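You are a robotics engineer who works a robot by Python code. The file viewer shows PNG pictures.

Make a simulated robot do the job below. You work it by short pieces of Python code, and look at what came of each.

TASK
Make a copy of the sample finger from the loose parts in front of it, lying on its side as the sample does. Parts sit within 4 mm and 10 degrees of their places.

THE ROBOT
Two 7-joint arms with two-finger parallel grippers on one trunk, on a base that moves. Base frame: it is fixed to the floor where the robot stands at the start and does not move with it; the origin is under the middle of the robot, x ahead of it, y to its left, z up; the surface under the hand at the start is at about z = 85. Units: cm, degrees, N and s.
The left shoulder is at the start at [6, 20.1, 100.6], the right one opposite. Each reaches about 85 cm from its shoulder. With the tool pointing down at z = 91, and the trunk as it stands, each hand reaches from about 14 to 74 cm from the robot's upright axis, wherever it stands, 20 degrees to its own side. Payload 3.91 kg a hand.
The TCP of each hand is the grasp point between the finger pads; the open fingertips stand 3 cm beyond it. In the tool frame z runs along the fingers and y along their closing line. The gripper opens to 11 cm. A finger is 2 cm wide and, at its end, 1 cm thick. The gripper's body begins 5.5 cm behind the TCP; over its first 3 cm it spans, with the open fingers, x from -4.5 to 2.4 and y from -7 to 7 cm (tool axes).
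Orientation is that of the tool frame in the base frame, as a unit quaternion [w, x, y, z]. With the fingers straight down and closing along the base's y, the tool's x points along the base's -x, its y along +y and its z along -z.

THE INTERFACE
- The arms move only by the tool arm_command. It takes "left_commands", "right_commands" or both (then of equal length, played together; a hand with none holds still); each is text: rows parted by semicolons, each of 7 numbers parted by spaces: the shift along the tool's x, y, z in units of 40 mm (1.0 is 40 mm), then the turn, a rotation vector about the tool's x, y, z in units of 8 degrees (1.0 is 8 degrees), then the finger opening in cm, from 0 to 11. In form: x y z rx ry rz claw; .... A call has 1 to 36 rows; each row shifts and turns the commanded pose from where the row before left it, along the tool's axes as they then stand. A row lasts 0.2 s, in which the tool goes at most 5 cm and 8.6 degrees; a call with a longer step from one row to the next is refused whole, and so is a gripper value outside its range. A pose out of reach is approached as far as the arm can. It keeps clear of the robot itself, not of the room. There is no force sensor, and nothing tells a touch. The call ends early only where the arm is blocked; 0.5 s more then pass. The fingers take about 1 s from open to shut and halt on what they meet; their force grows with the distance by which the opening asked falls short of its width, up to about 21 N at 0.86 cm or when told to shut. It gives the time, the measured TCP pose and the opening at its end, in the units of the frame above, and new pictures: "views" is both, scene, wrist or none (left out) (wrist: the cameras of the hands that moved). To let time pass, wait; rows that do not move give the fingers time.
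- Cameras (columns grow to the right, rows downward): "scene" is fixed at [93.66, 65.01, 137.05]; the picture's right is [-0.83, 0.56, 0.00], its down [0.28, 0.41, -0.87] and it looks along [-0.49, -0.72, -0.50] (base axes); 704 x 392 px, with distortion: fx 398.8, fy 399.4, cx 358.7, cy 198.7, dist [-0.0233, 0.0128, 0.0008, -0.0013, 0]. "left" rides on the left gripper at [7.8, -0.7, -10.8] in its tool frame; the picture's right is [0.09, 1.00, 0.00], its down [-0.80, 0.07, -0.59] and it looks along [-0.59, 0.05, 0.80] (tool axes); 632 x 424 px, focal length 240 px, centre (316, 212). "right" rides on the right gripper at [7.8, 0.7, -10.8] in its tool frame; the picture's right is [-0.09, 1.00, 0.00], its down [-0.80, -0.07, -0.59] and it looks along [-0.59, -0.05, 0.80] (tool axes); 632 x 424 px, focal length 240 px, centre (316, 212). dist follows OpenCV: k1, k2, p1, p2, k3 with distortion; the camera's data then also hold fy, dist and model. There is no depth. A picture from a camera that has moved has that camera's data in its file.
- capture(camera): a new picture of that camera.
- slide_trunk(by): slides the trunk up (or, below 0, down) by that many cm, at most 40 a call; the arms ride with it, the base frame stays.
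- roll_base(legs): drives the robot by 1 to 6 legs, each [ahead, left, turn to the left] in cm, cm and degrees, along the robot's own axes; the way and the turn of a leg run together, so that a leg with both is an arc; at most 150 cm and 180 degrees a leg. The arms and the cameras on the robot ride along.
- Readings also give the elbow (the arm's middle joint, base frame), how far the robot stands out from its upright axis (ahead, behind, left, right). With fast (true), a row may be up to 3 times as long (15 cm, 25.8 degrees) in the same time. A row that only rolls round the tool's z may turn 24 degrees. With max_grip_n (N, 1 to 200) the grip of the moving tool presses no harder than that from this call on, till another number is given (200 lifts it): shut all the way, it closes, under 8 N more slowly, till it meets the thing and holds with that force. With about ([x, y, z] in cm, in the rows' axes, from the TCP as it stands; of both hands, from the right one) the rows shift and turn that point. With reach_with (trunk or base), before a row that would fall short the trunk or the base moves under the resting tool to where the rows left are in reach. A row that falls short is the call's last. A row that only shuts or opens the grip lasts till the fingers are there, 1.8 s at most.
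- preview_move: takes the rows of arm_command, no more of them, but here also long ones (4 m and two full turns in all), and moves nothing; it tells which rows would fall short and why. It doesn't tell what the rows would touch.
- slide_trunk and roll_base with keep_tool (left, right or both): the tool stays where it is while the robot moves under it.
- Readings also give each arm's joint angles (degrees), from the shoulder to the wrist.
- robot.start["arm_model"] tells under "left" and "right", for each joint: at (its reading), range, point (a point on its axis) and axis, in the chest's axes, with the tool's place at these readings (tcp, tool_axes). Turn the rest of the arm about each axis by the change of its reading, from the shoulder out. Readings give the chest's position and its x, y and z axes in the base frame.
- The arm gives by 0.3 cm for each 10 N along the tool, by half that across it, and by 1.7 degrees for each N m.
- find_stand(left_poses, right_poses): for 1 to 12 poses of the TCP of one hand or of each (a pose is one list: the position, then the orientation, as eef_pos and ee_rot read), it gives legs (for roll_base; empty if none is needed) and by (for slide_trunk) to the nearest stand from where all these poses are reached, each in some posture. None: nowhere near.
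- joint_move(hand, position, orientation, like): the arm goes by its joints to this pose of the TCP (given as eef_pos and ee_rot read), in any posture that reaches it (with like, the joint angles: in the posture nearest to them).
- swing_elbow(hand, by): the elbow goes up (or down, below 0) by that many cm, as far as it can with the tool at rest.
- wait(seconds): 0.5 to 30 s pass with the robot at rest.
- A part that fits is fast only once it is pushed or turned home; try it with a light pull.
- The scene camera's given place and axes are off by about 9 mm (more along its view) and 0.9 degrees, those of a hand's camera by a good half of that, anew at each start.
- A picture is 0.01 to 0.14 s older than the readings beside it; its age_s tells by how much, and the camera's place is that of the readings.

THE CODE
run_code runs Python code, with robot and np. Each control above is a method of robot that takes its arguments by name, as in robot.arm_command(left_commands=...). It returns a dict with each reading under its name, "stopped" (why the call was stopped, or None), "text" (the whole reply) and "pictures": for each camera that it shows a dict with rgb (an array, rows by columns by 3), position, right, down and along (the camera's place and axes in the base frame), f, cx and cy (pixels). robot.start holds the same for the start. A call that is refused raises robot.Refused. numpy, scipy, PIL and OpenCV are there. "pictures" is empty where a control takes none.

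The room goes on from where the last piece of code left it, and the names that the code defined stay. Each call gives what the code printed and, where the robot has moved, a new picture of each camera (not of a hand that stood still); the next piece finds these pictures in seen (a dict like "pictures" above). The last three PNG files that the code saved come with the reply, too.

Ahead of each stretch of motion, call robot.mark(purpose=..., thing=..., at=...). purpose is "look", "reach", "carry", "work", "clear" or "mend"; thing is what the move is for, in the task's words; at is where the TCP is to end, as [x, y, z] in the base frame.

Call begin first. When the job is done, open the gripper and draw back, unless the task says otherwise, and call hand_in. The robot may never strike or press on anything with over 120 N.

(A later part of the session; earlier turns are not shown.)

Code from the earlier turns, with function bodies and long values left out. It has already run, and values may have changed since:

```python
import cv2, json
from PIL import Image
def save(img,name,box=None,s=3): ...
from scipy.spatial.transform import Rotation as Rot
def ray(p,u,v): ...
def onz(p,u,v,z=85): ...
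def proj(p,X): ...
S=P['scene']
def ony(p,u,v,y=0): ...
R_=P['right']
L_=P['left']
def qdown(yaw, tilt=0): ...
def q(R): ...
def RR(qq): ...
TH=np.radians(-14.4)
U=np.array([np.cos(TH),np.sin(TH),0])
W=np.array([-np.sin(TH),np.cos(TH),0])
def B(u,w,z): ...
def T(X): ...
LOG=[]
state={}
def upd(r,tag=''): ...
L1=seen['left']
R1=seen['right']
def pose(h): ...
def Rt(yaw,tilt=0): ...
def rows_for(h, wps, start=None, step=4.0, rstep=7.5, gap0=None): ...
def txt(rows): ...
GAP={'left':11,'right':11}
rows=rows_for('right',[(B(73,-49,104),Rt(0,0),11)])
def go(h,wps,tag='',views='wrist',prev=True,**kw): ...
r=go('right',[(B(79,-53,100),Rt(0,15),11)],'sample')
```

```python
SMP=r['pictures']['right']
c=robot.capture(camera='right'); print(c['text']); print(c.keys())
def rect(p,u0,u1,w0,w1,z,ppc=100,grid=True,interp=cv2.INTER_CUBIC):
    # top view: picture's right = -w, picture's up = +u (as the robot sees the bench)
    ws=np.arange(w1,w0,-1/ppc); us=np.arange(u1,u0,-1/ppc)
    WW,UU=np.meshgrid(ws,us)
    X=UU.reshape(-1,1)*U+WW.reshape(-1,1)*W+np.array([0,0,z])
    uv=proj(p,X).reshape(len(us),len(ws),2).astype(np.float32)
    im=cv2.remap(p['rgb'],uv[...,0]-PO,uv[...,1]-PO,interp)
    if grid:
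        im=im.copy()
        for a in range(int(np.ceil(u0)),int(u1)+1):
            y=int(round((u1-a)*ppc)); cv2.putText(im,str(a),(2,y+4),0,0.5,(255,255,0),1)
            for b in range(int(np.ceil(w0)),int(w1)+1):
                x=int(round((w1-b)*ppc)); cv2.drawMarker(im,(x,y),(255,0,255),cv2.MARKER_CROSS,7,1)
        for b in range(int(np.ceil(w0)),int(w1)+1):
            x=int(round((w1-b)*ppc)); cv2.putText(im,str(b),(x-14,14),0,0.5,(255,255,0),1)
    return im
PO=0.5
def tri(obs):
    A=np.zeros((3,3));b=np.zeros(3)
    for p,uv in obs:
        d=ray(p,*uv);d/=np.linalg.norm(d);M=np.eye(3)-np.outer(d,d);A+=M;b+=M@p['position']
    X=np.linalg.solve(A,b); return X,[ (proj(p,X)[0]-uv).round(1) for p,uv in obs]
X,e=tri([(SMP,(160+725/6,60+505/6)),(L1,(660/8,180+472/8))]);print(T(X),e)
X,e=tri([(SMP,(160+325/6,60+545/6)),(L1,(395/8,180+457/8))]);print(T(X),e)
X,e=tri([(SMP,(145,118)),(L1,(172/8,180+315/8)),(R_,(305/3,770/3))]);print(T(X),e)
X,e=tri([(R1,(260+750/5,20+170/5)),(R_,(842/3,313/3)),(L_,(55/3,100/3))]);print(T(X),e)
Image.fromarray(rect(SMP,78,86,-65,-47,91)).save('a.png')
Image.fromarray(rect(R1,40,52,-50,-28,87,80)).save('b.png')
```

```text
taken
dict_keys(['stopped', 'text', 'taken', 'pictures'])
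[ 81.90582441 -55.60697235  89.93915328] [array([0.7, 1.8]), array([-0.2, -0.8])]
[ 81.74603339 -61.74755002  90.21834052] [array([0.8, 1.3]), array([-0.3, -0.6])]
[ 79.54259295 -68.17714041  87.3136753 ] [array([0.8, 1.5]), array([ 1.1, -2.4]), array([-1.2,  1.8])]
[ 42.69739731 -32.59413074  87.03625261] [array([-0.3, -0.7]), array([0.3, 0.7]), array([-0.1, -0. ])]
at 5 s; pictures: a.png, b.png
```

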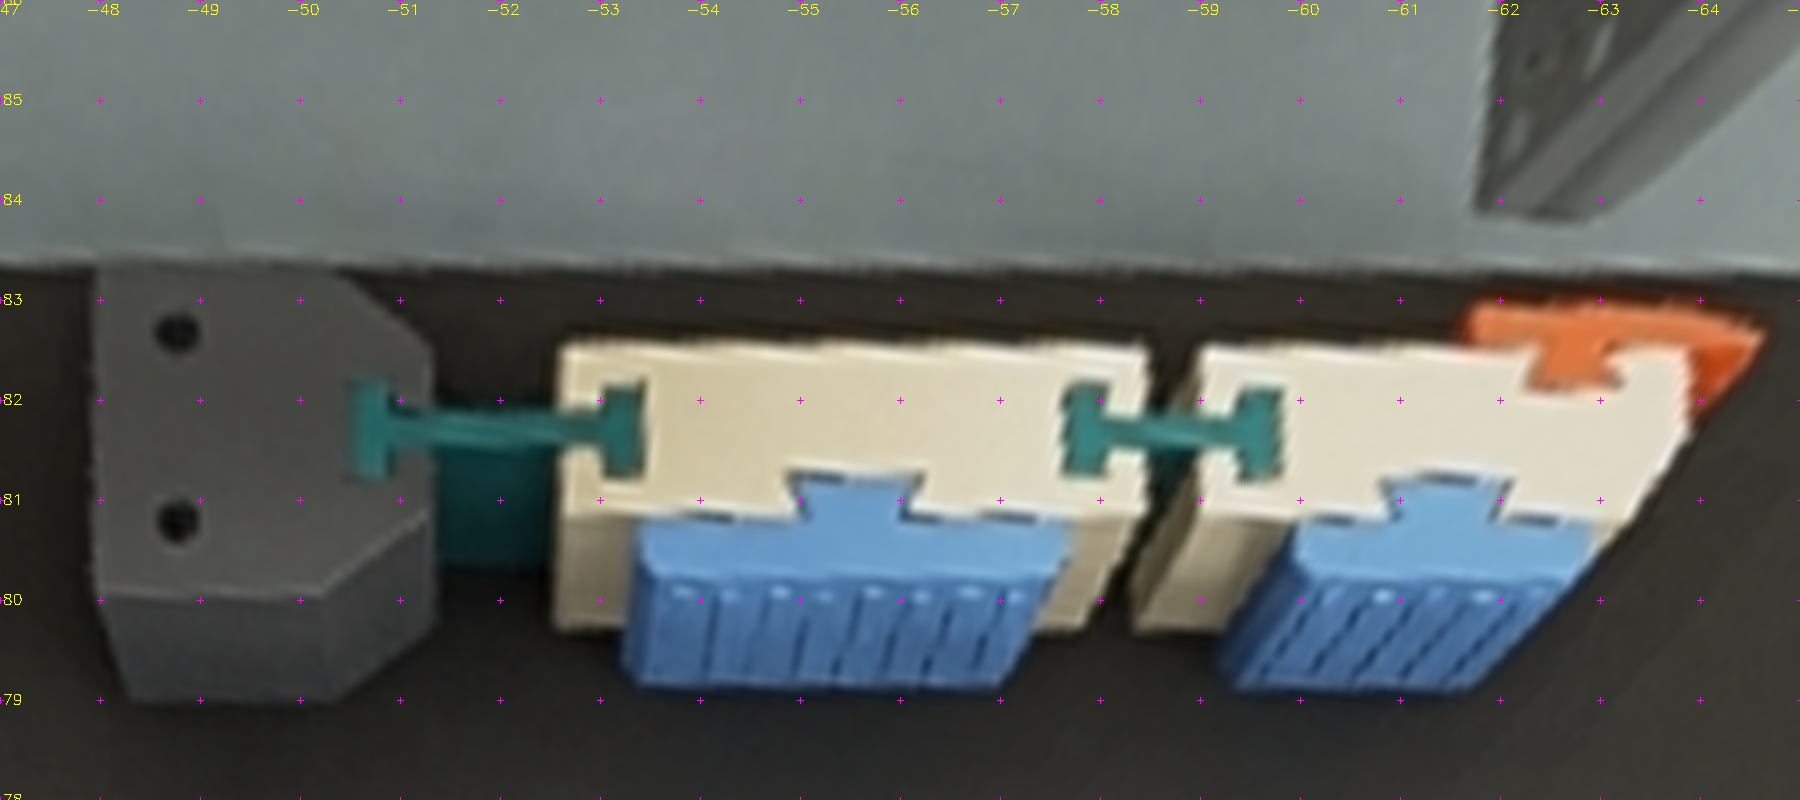

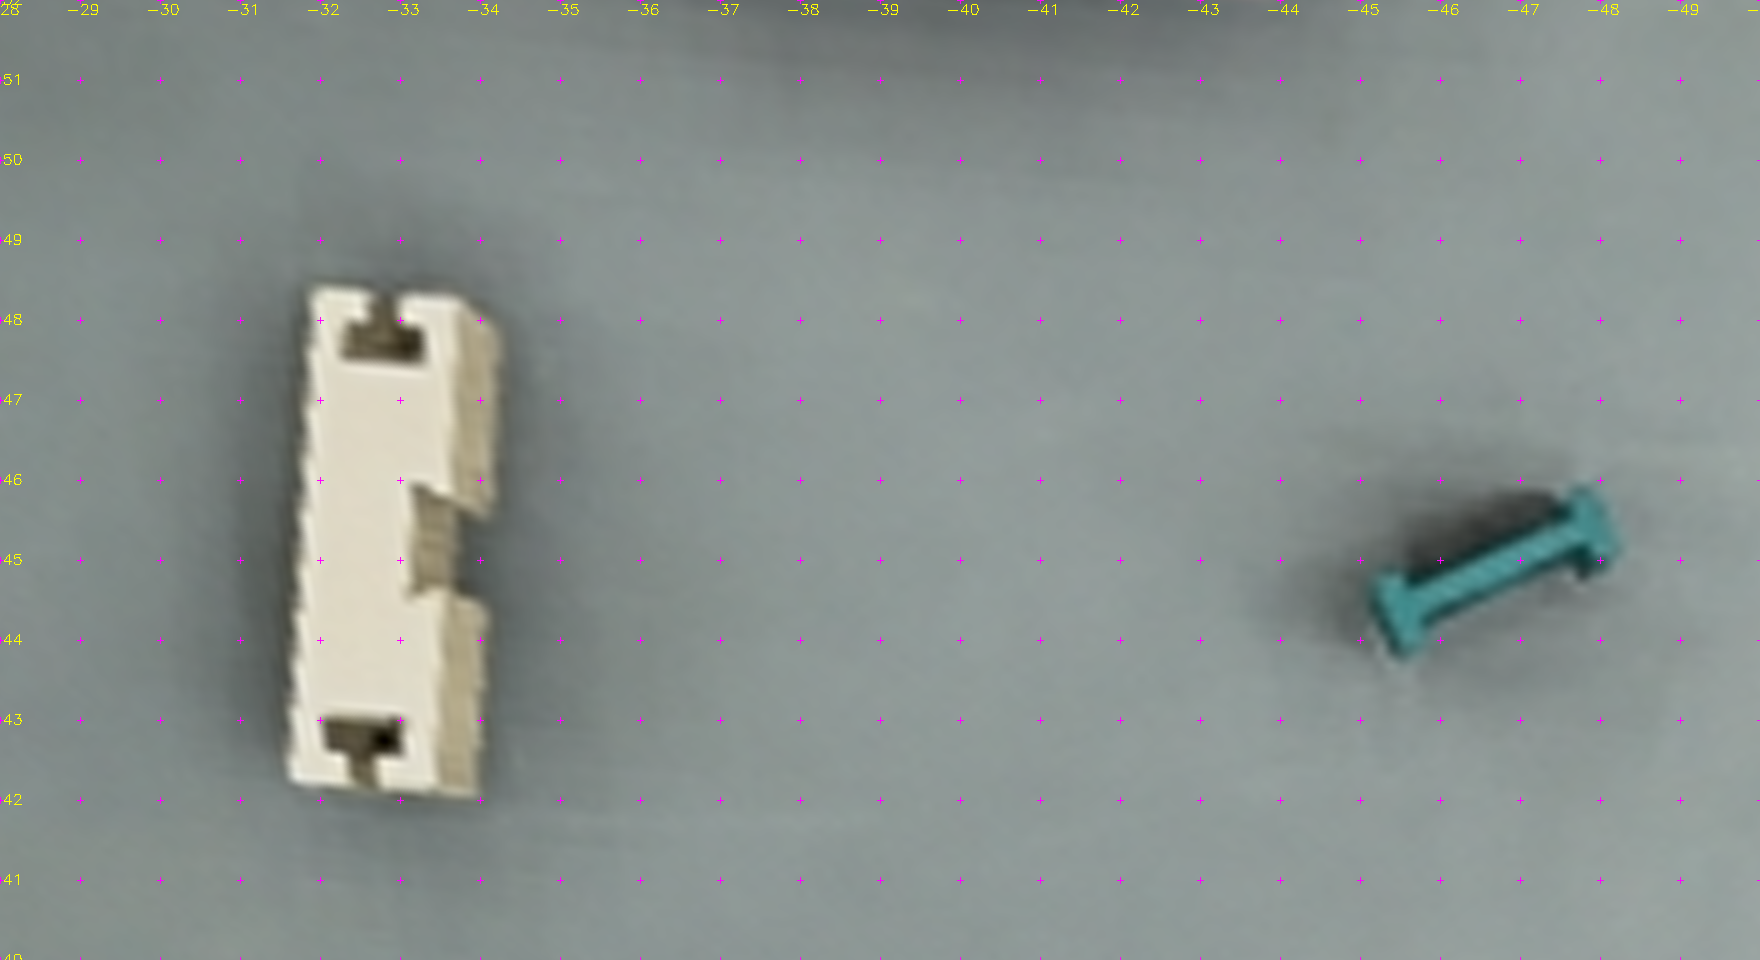

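```python
print(r['text'])
print({k:v for k,v in SMP.items() if k!='rgb'})
c2=c['pictures']['right']; print({k:v for k,v in c2.items() if k!='rgb'})
print(np.abs(c2['rgb'].astype(int)-SMP['rgb']).mean())
Image.fromarray(rect(L1,38,84,-36,48,87,22,grid=False)).save('a.png')
Image.fromarray(rect(S,38,84,-6,48,87,30,grid=False)).save('b.png')
save(S['rgb'],'c.png',(200,240,470,370),7)
```

```text
time: 4.6
left_eef_pos: [47.4, -22.53, 115.75]
left_ee_rot: [0.0, 0.124, 0.992, 0.001]
left_finger_gap: 11.02
left_joint angles: [-47.5, 26.4, -1.2, 71.7, -13.3, 96.6, 46.6]
left_elbow: [32.02, 4.62, 132.88]
right_eef_pos: [63.48, -70.61, 100.12]
right_ee_rot: [0.128, 0.125, 0.984, -0.015]
right_finger_gap: 11.03
right_joint angles: [11.3, 48.6, -19.4, 34.5, 2.2, 76.7, -24.1]
right_elbow: [33.33, -49.99, 119.89]
right joints allow a turn about the tool's z of: [200.0, -150.0]
trunk travel left (down, up): [-45.0, 14.0]
robot x, y, heading: [11.5, -11.14, -13.9]
stands out: [67.8, 28.7, 29.8, 52.2]
chest position: [11.83, -11.09, 100.59]
chest axes: [[0.9696, -0.2446, -0.0021], [0.2446, 0.9696, 0.001], [0.0018, -0.0014, 1.0]]
{'position': array([ 53.74, -67.26, 108.57]), 'right': array([0.3302, 0.9436, 0.0253]), 'down': array([ 0.5846, -0.2255,  0.7794]), 'along': array([ 0.741 , -0.2425, -0.6261]), 'f': 240.2, 'cx': 316.0, 'cy': 212.0, 'age_s': 0.123}
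{'position': array([ 53.74, -67.26, 108.57]), 'right': array([0.3302, 0.9436, 0.0253]), 'down': array([ 0.5846, -0.2255,  0.7794]), 'along': array([ 0.741 , -0.2425, -0.6261]), 'f': 240.2, 'cx': 316.0, 'cy': 212.0, 'age_s': 0.123}
1.109292900644853
at 5 s; pictures: a.png, b.png, c.png
```

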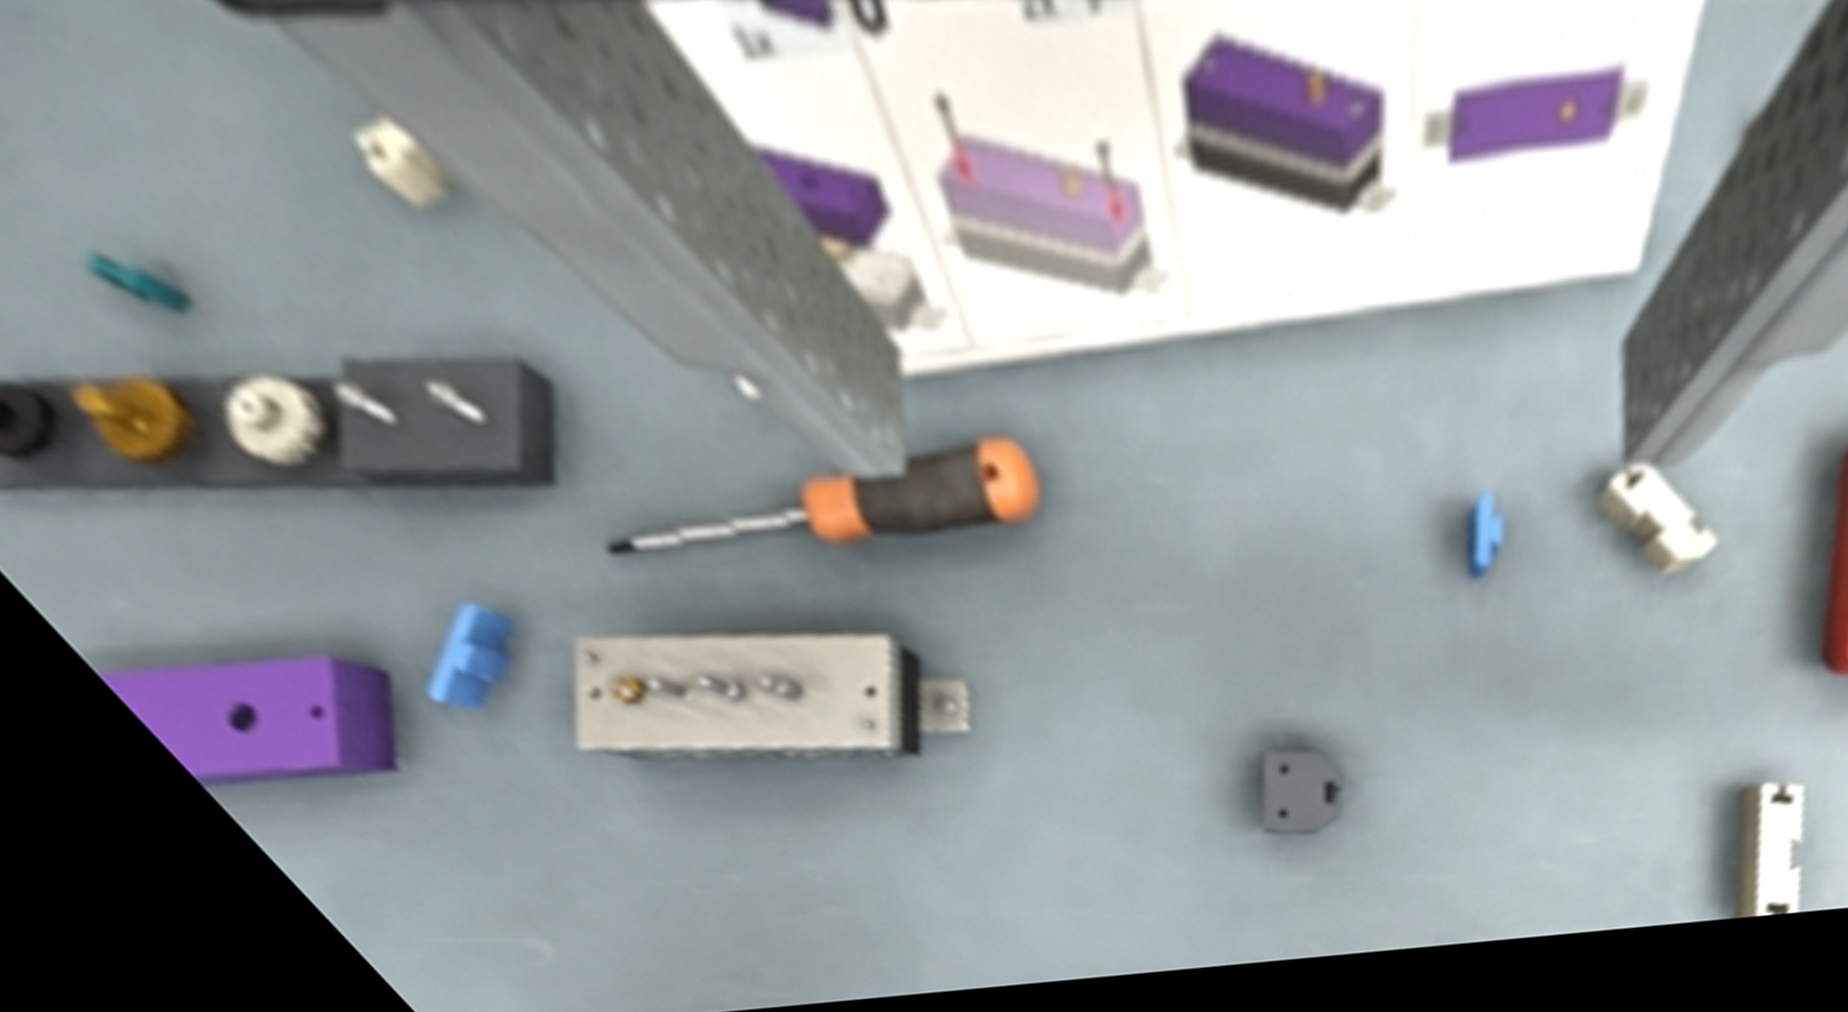

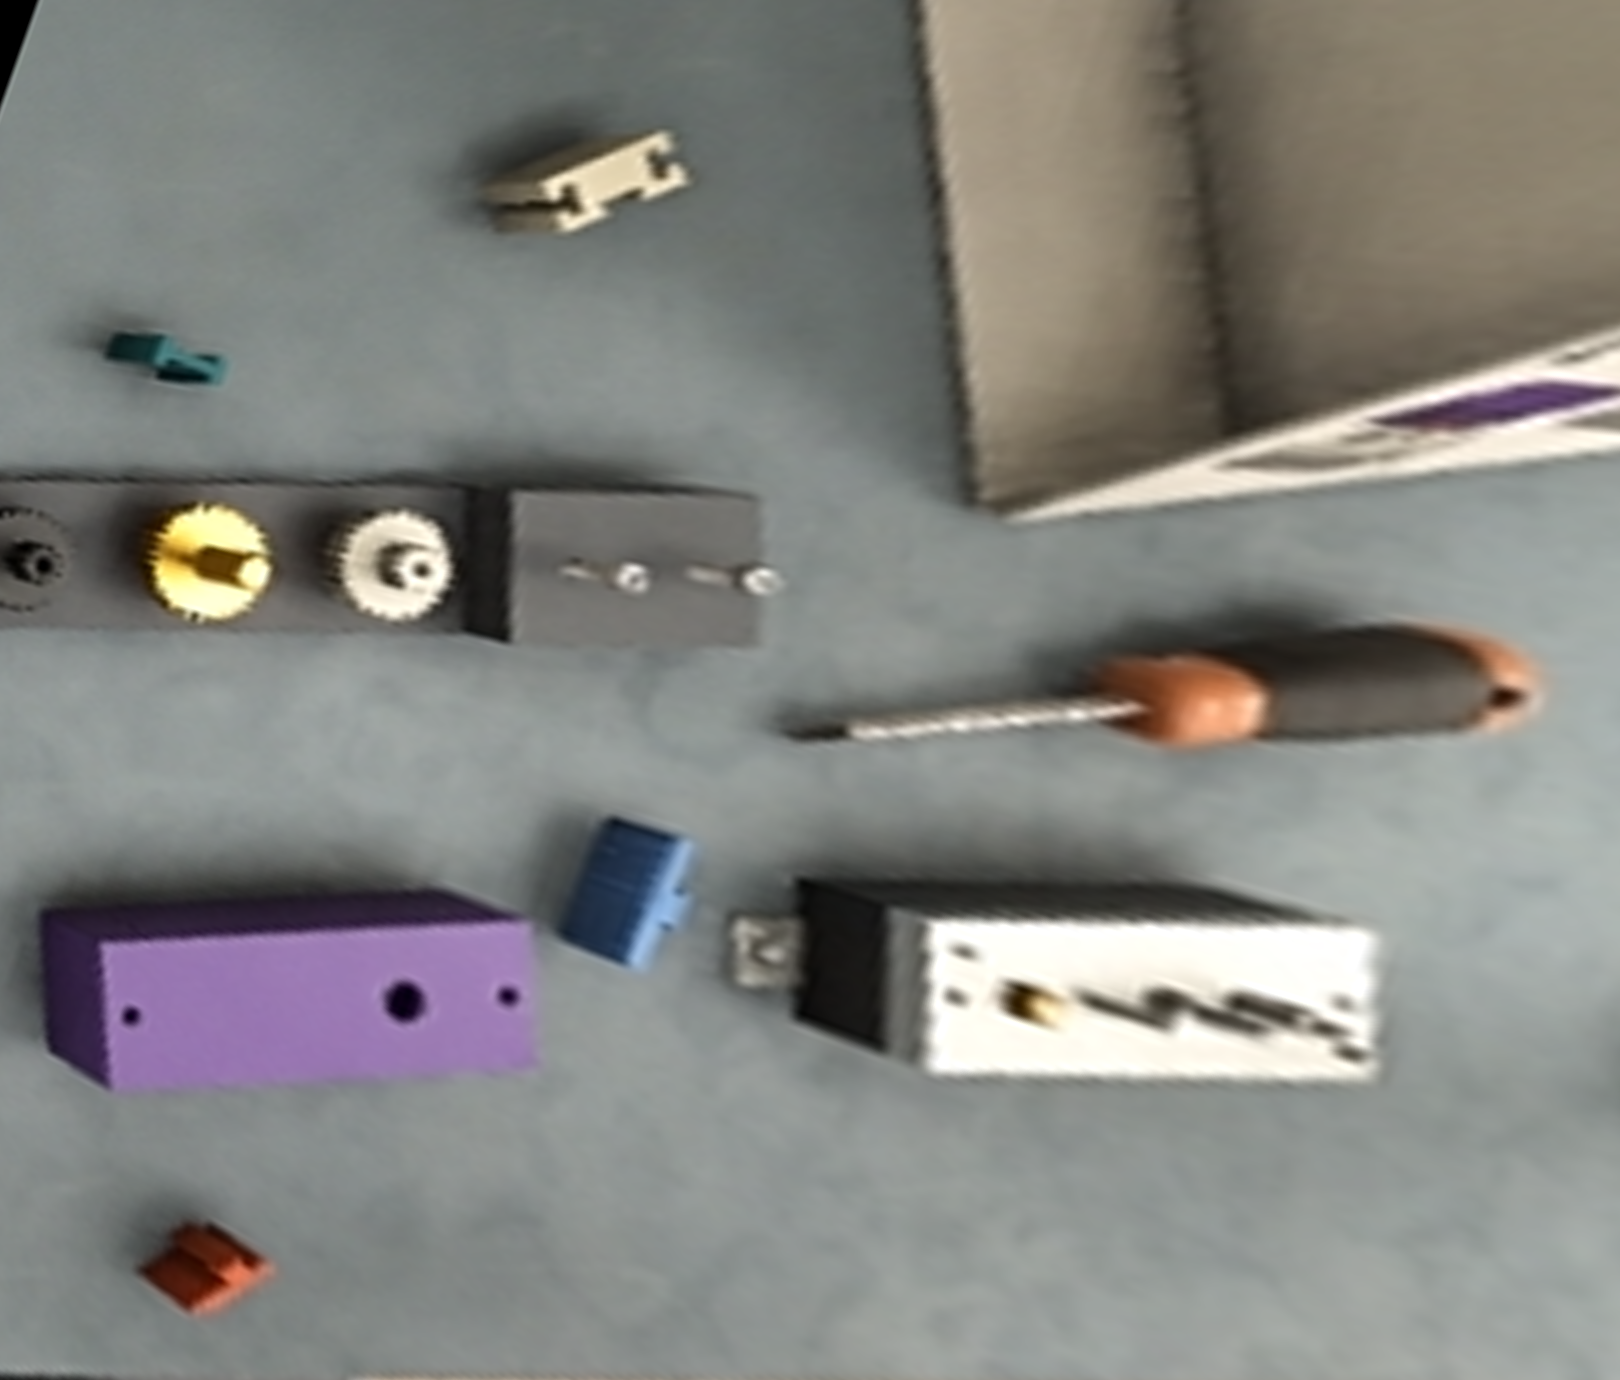

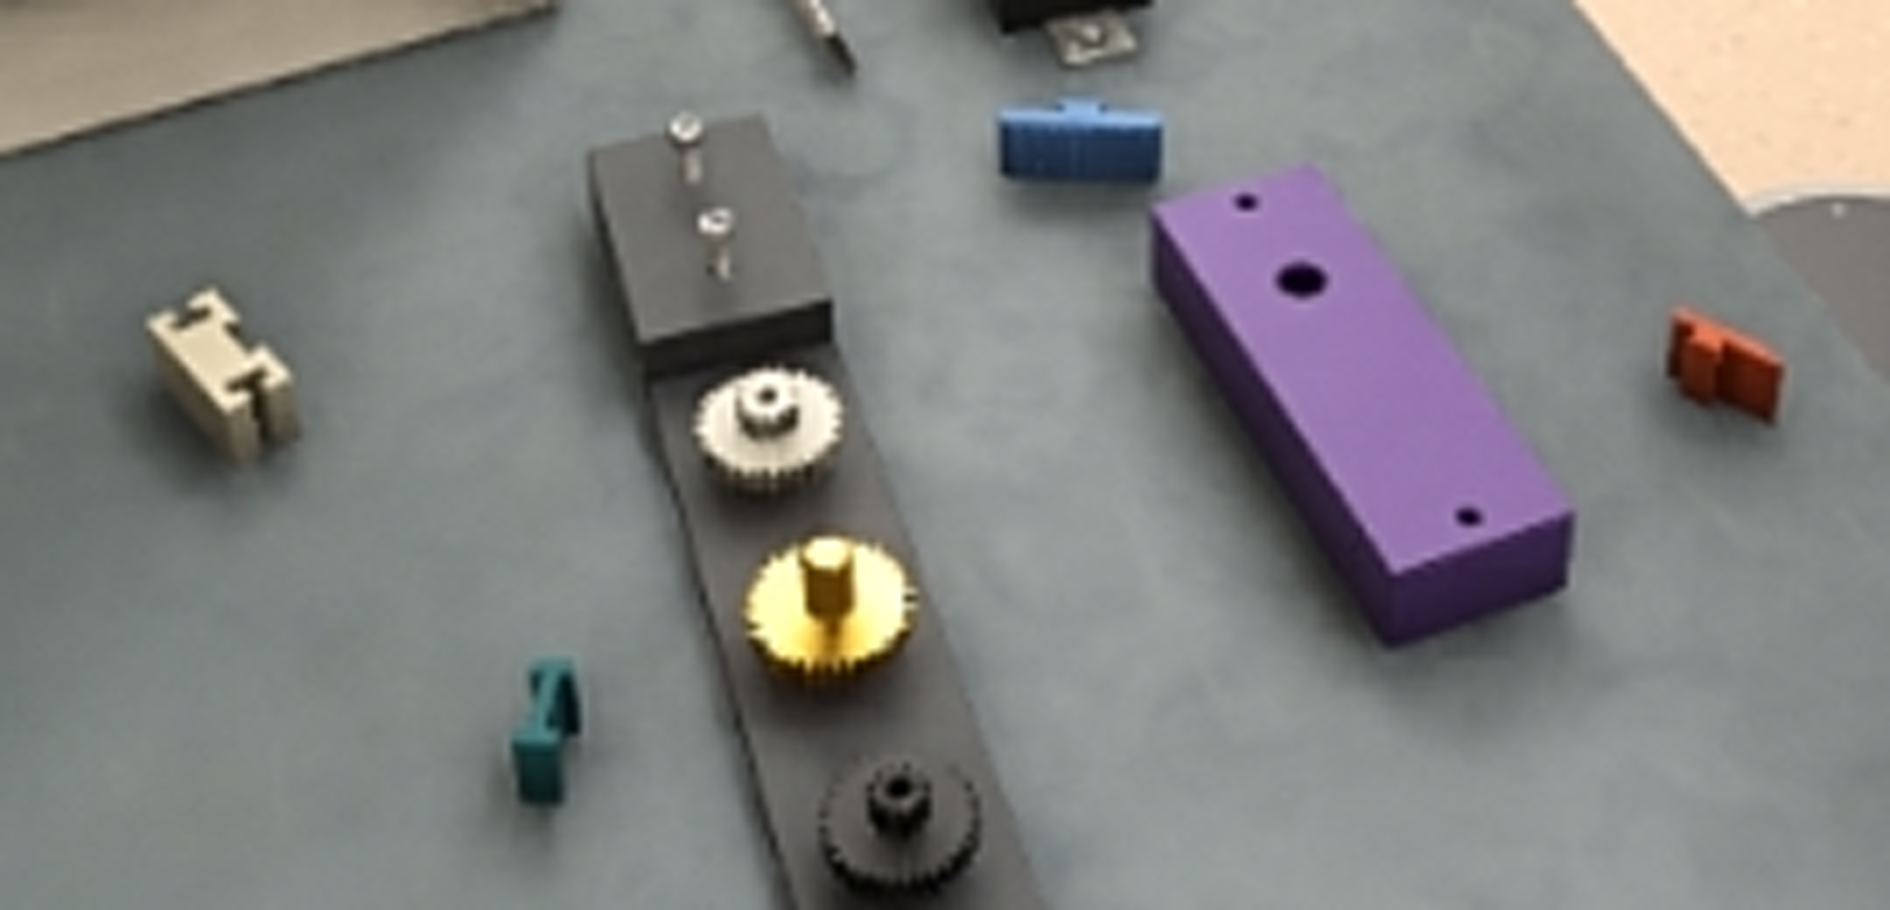

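```python
robot.mark(purpose='reach',thing='long link',at=list(B(44.85,-46.7,89.3)))
r=go('right',[(B(44.85,-46.7,94.5),Rt(23),5.5)],'link1 hover')
H1=r['pictures']['right']
print(r['text'])
save(H1['rgb'],'a.png',(200,40,632,280),4)
Image.fromarray(rect(H1,41,50,-50,-29,87,90)).save('b.png')
```

```text
link1 hover t 6.9 stopped None pos [ 44.37 -46.76  94.28] err [-0.48 -0.06 -0.22] rot err [-0.19 -0.47 -0.11] gap 5.49 j [4.6, -1.3, -23.1, 117.6, -22.0, 55.5, -39.2]
time: 6.9
left_eef_pos: [47.47, -22.53, 115.84]
left_ee_rot: [0.0, 0.124, 0.992, 0.001]
left_finger_gap: 11.02
left_joint angles: [-47.4, 26.6, -1.2, 71.5, -13.2, 96.6, 46.4]
left_elbow: [32.02, 4.41, 132.76]
right_eef_pos: [31.35, -56.33, 94.28]
right_ee_rot: [0.004, -0.074, 0.997, -0.002]
right_finger_gap: 5.49
right_joint angles: [4.6, -1.3, -23.1, 117.6, -22.0, 55.5, -39.2]
right_elbow: [9.11, -42.79, 132.43]
right joints allow a turn about the tool's z of: [210.0, -130.0]
trunk travel left (down, up): [-45.0, 14.0]
robot x, y, heading: [11.5, -11.14, -13.9]
stands out: [43.0, 28.7, 29.8, 45.2]
chest position: [11.65, -11.18, 100.52]
chest axes: [[0.9696, -0.2446, -0.0011], [0.2446, 0.9696, 0.0009], [0.0009, -0.0011, 1.0]]
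at 7 s; pictures: scene, right, a.png, b.png
```

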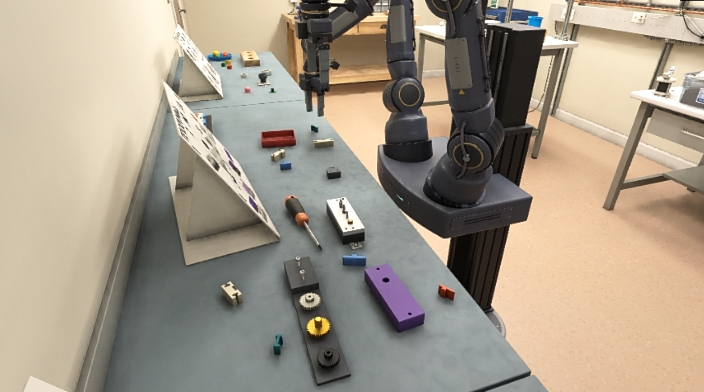

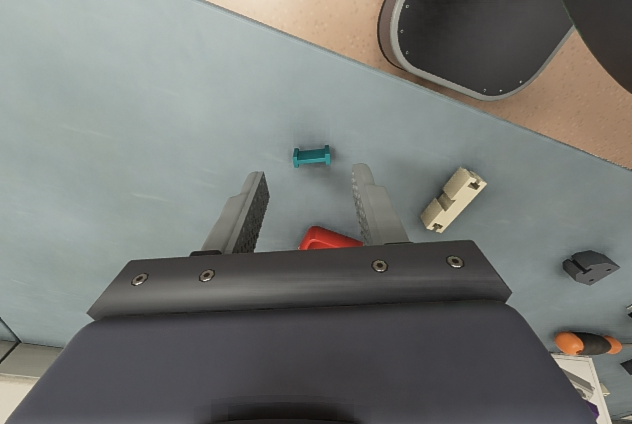

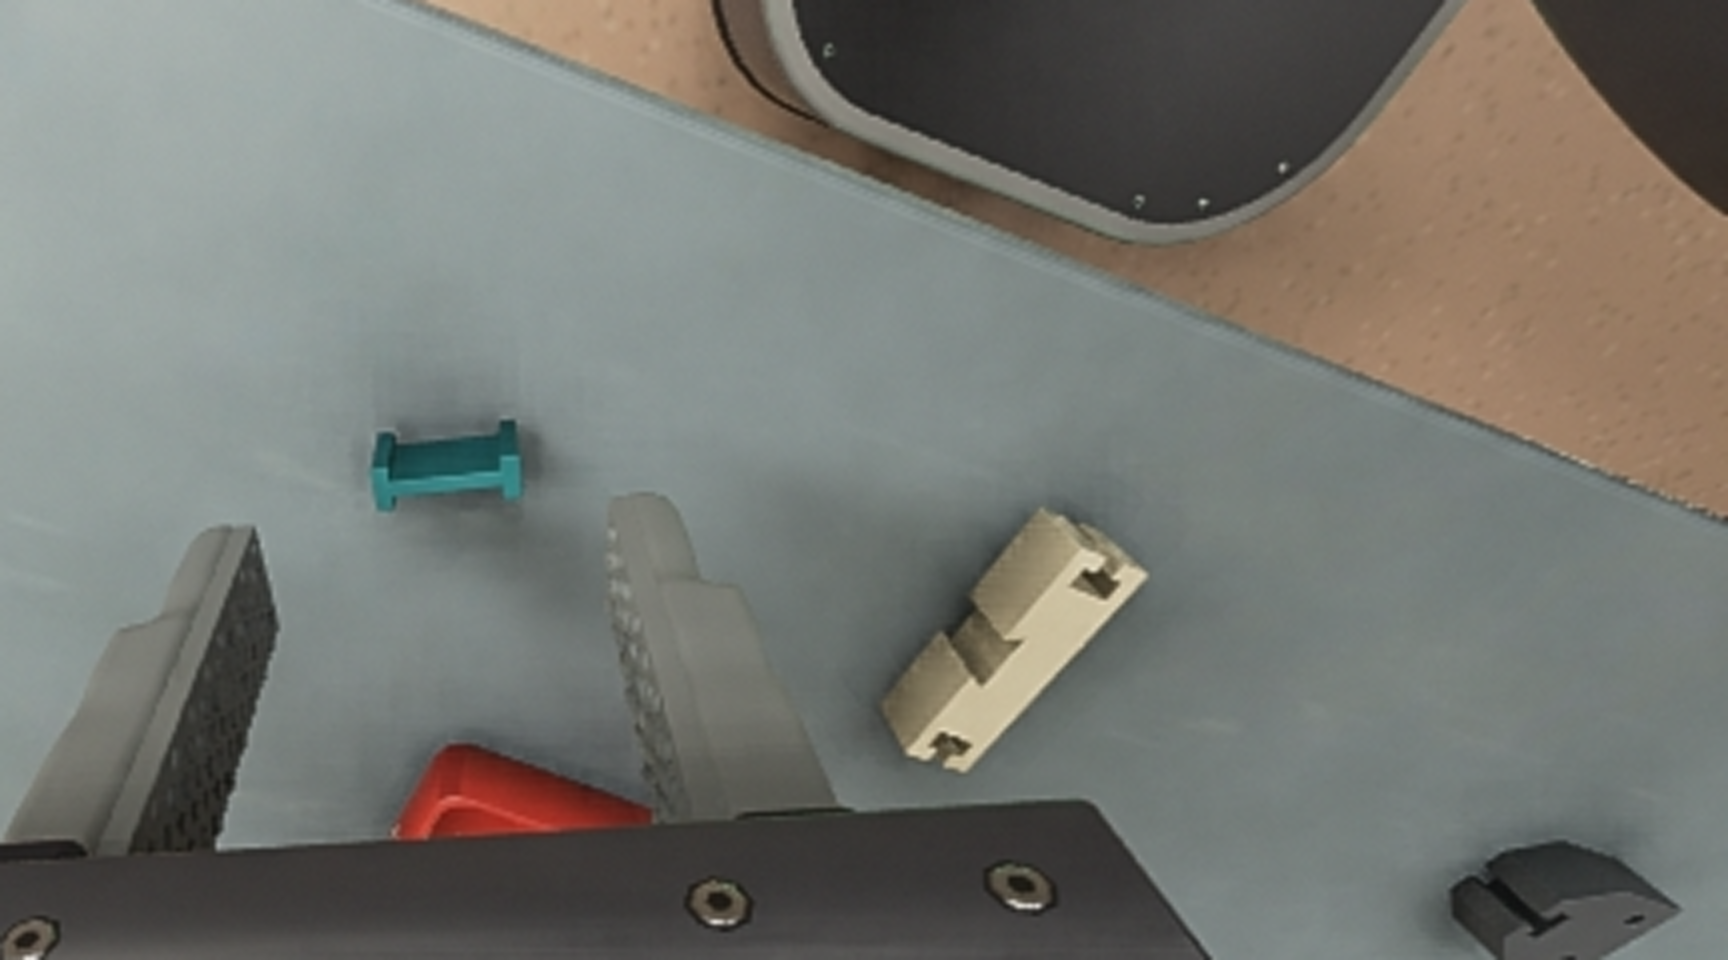

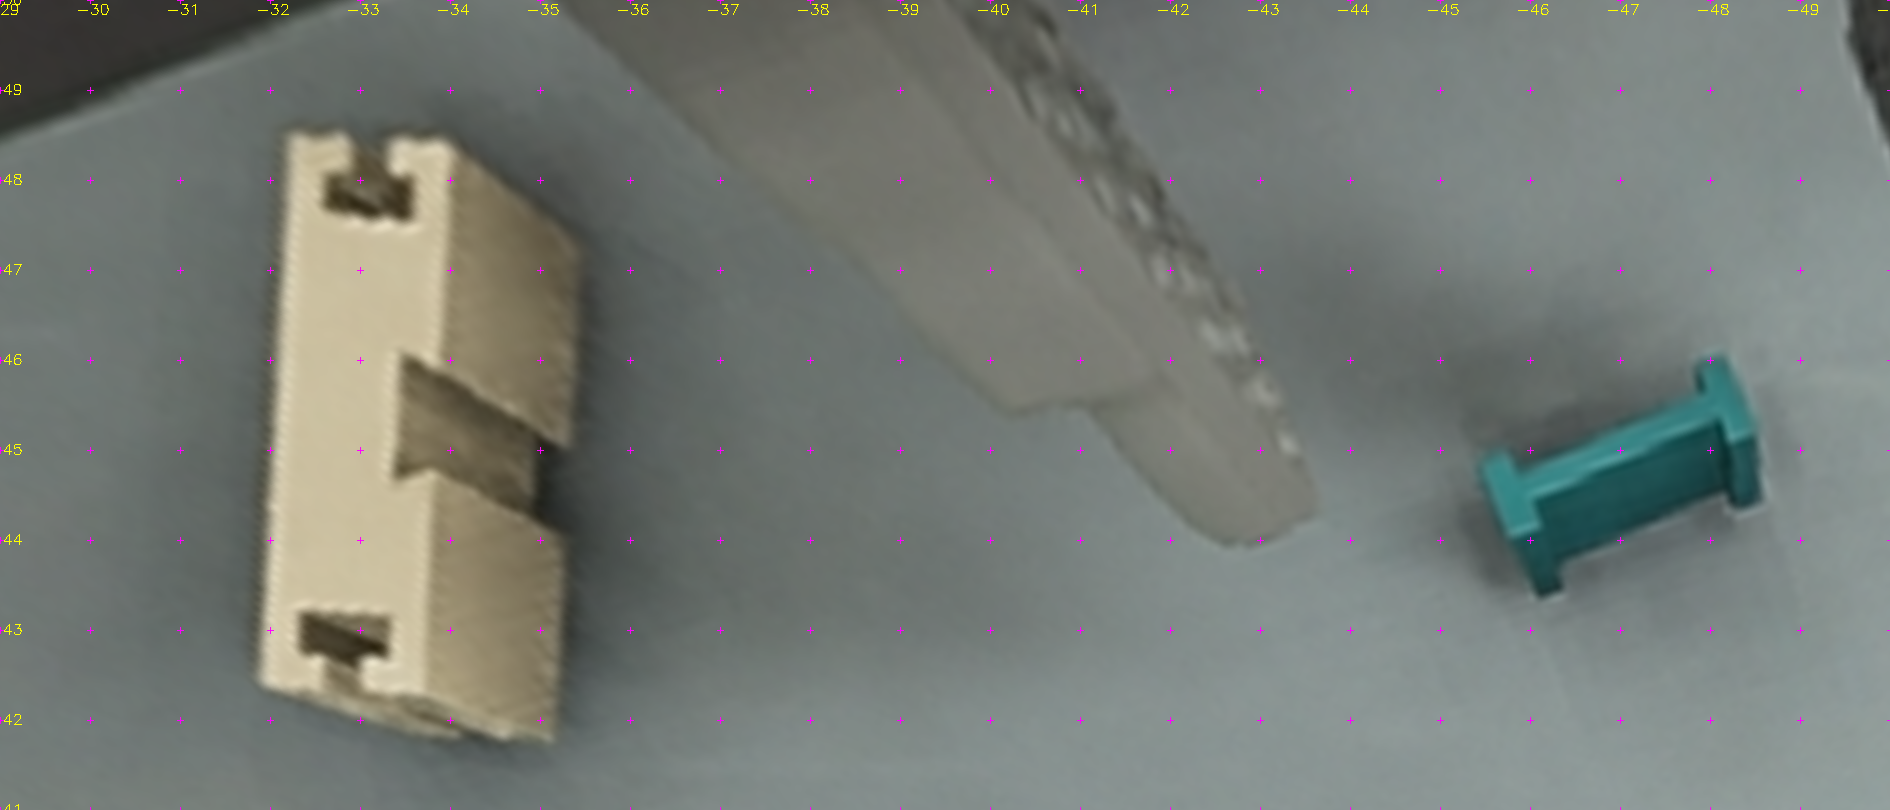

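```python
import os,shutil,sys
print(os.cpu_count(),shutil.which('gcc'),shutil.which('cc'),cv2.__version__,sys.version)
def avg(cam,n=4):
    ps=[robot.capture(camera=cam)['pictures'][cam] for i in range(n)]
    p=dict(ps[-1]); p['rgbf']=np.mean([x['rgb'].astype(float) for x in ps],0); p['rgb']=np.clip(p['rgbf']+.5,0,255).astype(np.uint8); return p
H1a=avg('right')
def zoom(img,box,s=20,gain=1.0,interp=cv2.INTER_NEAREST):
    im=np.clip(img[box[1]:box[3],box[0]:box[2]].astype(float)*gain,0,255).astype(np.uint8)
    return cv2.resize(im,None,fx=s,fy=s,interpolation=interp)
Image.fromarray(np.vstack([zoom(H1a['rgb'],(285,138,340,174),20,1.5),zoom(H1a['rgb'],(285,138,340,174),20,1.5,cv2.INTER_LANCZOS4)])).save('a.png')
Image.fromarray(zoom(H1a['rgb'],(412,160,495,240),16,1.1,cv2.INTER_LANCZOS4)).save('b.png')
SMPa=(SMP['rgb'].astype(float)+c2['rgb'])/2
Image.fromarray(zoom(SMPa,(180,110,375,175),10,1.0,cv2.INTER_LANCZOS4)).save('c.png')
```

```text
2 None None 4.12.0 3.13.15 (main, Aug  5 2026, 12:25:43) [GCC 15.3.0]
at 7 s; pictures: a.png, b.png, c.png
```

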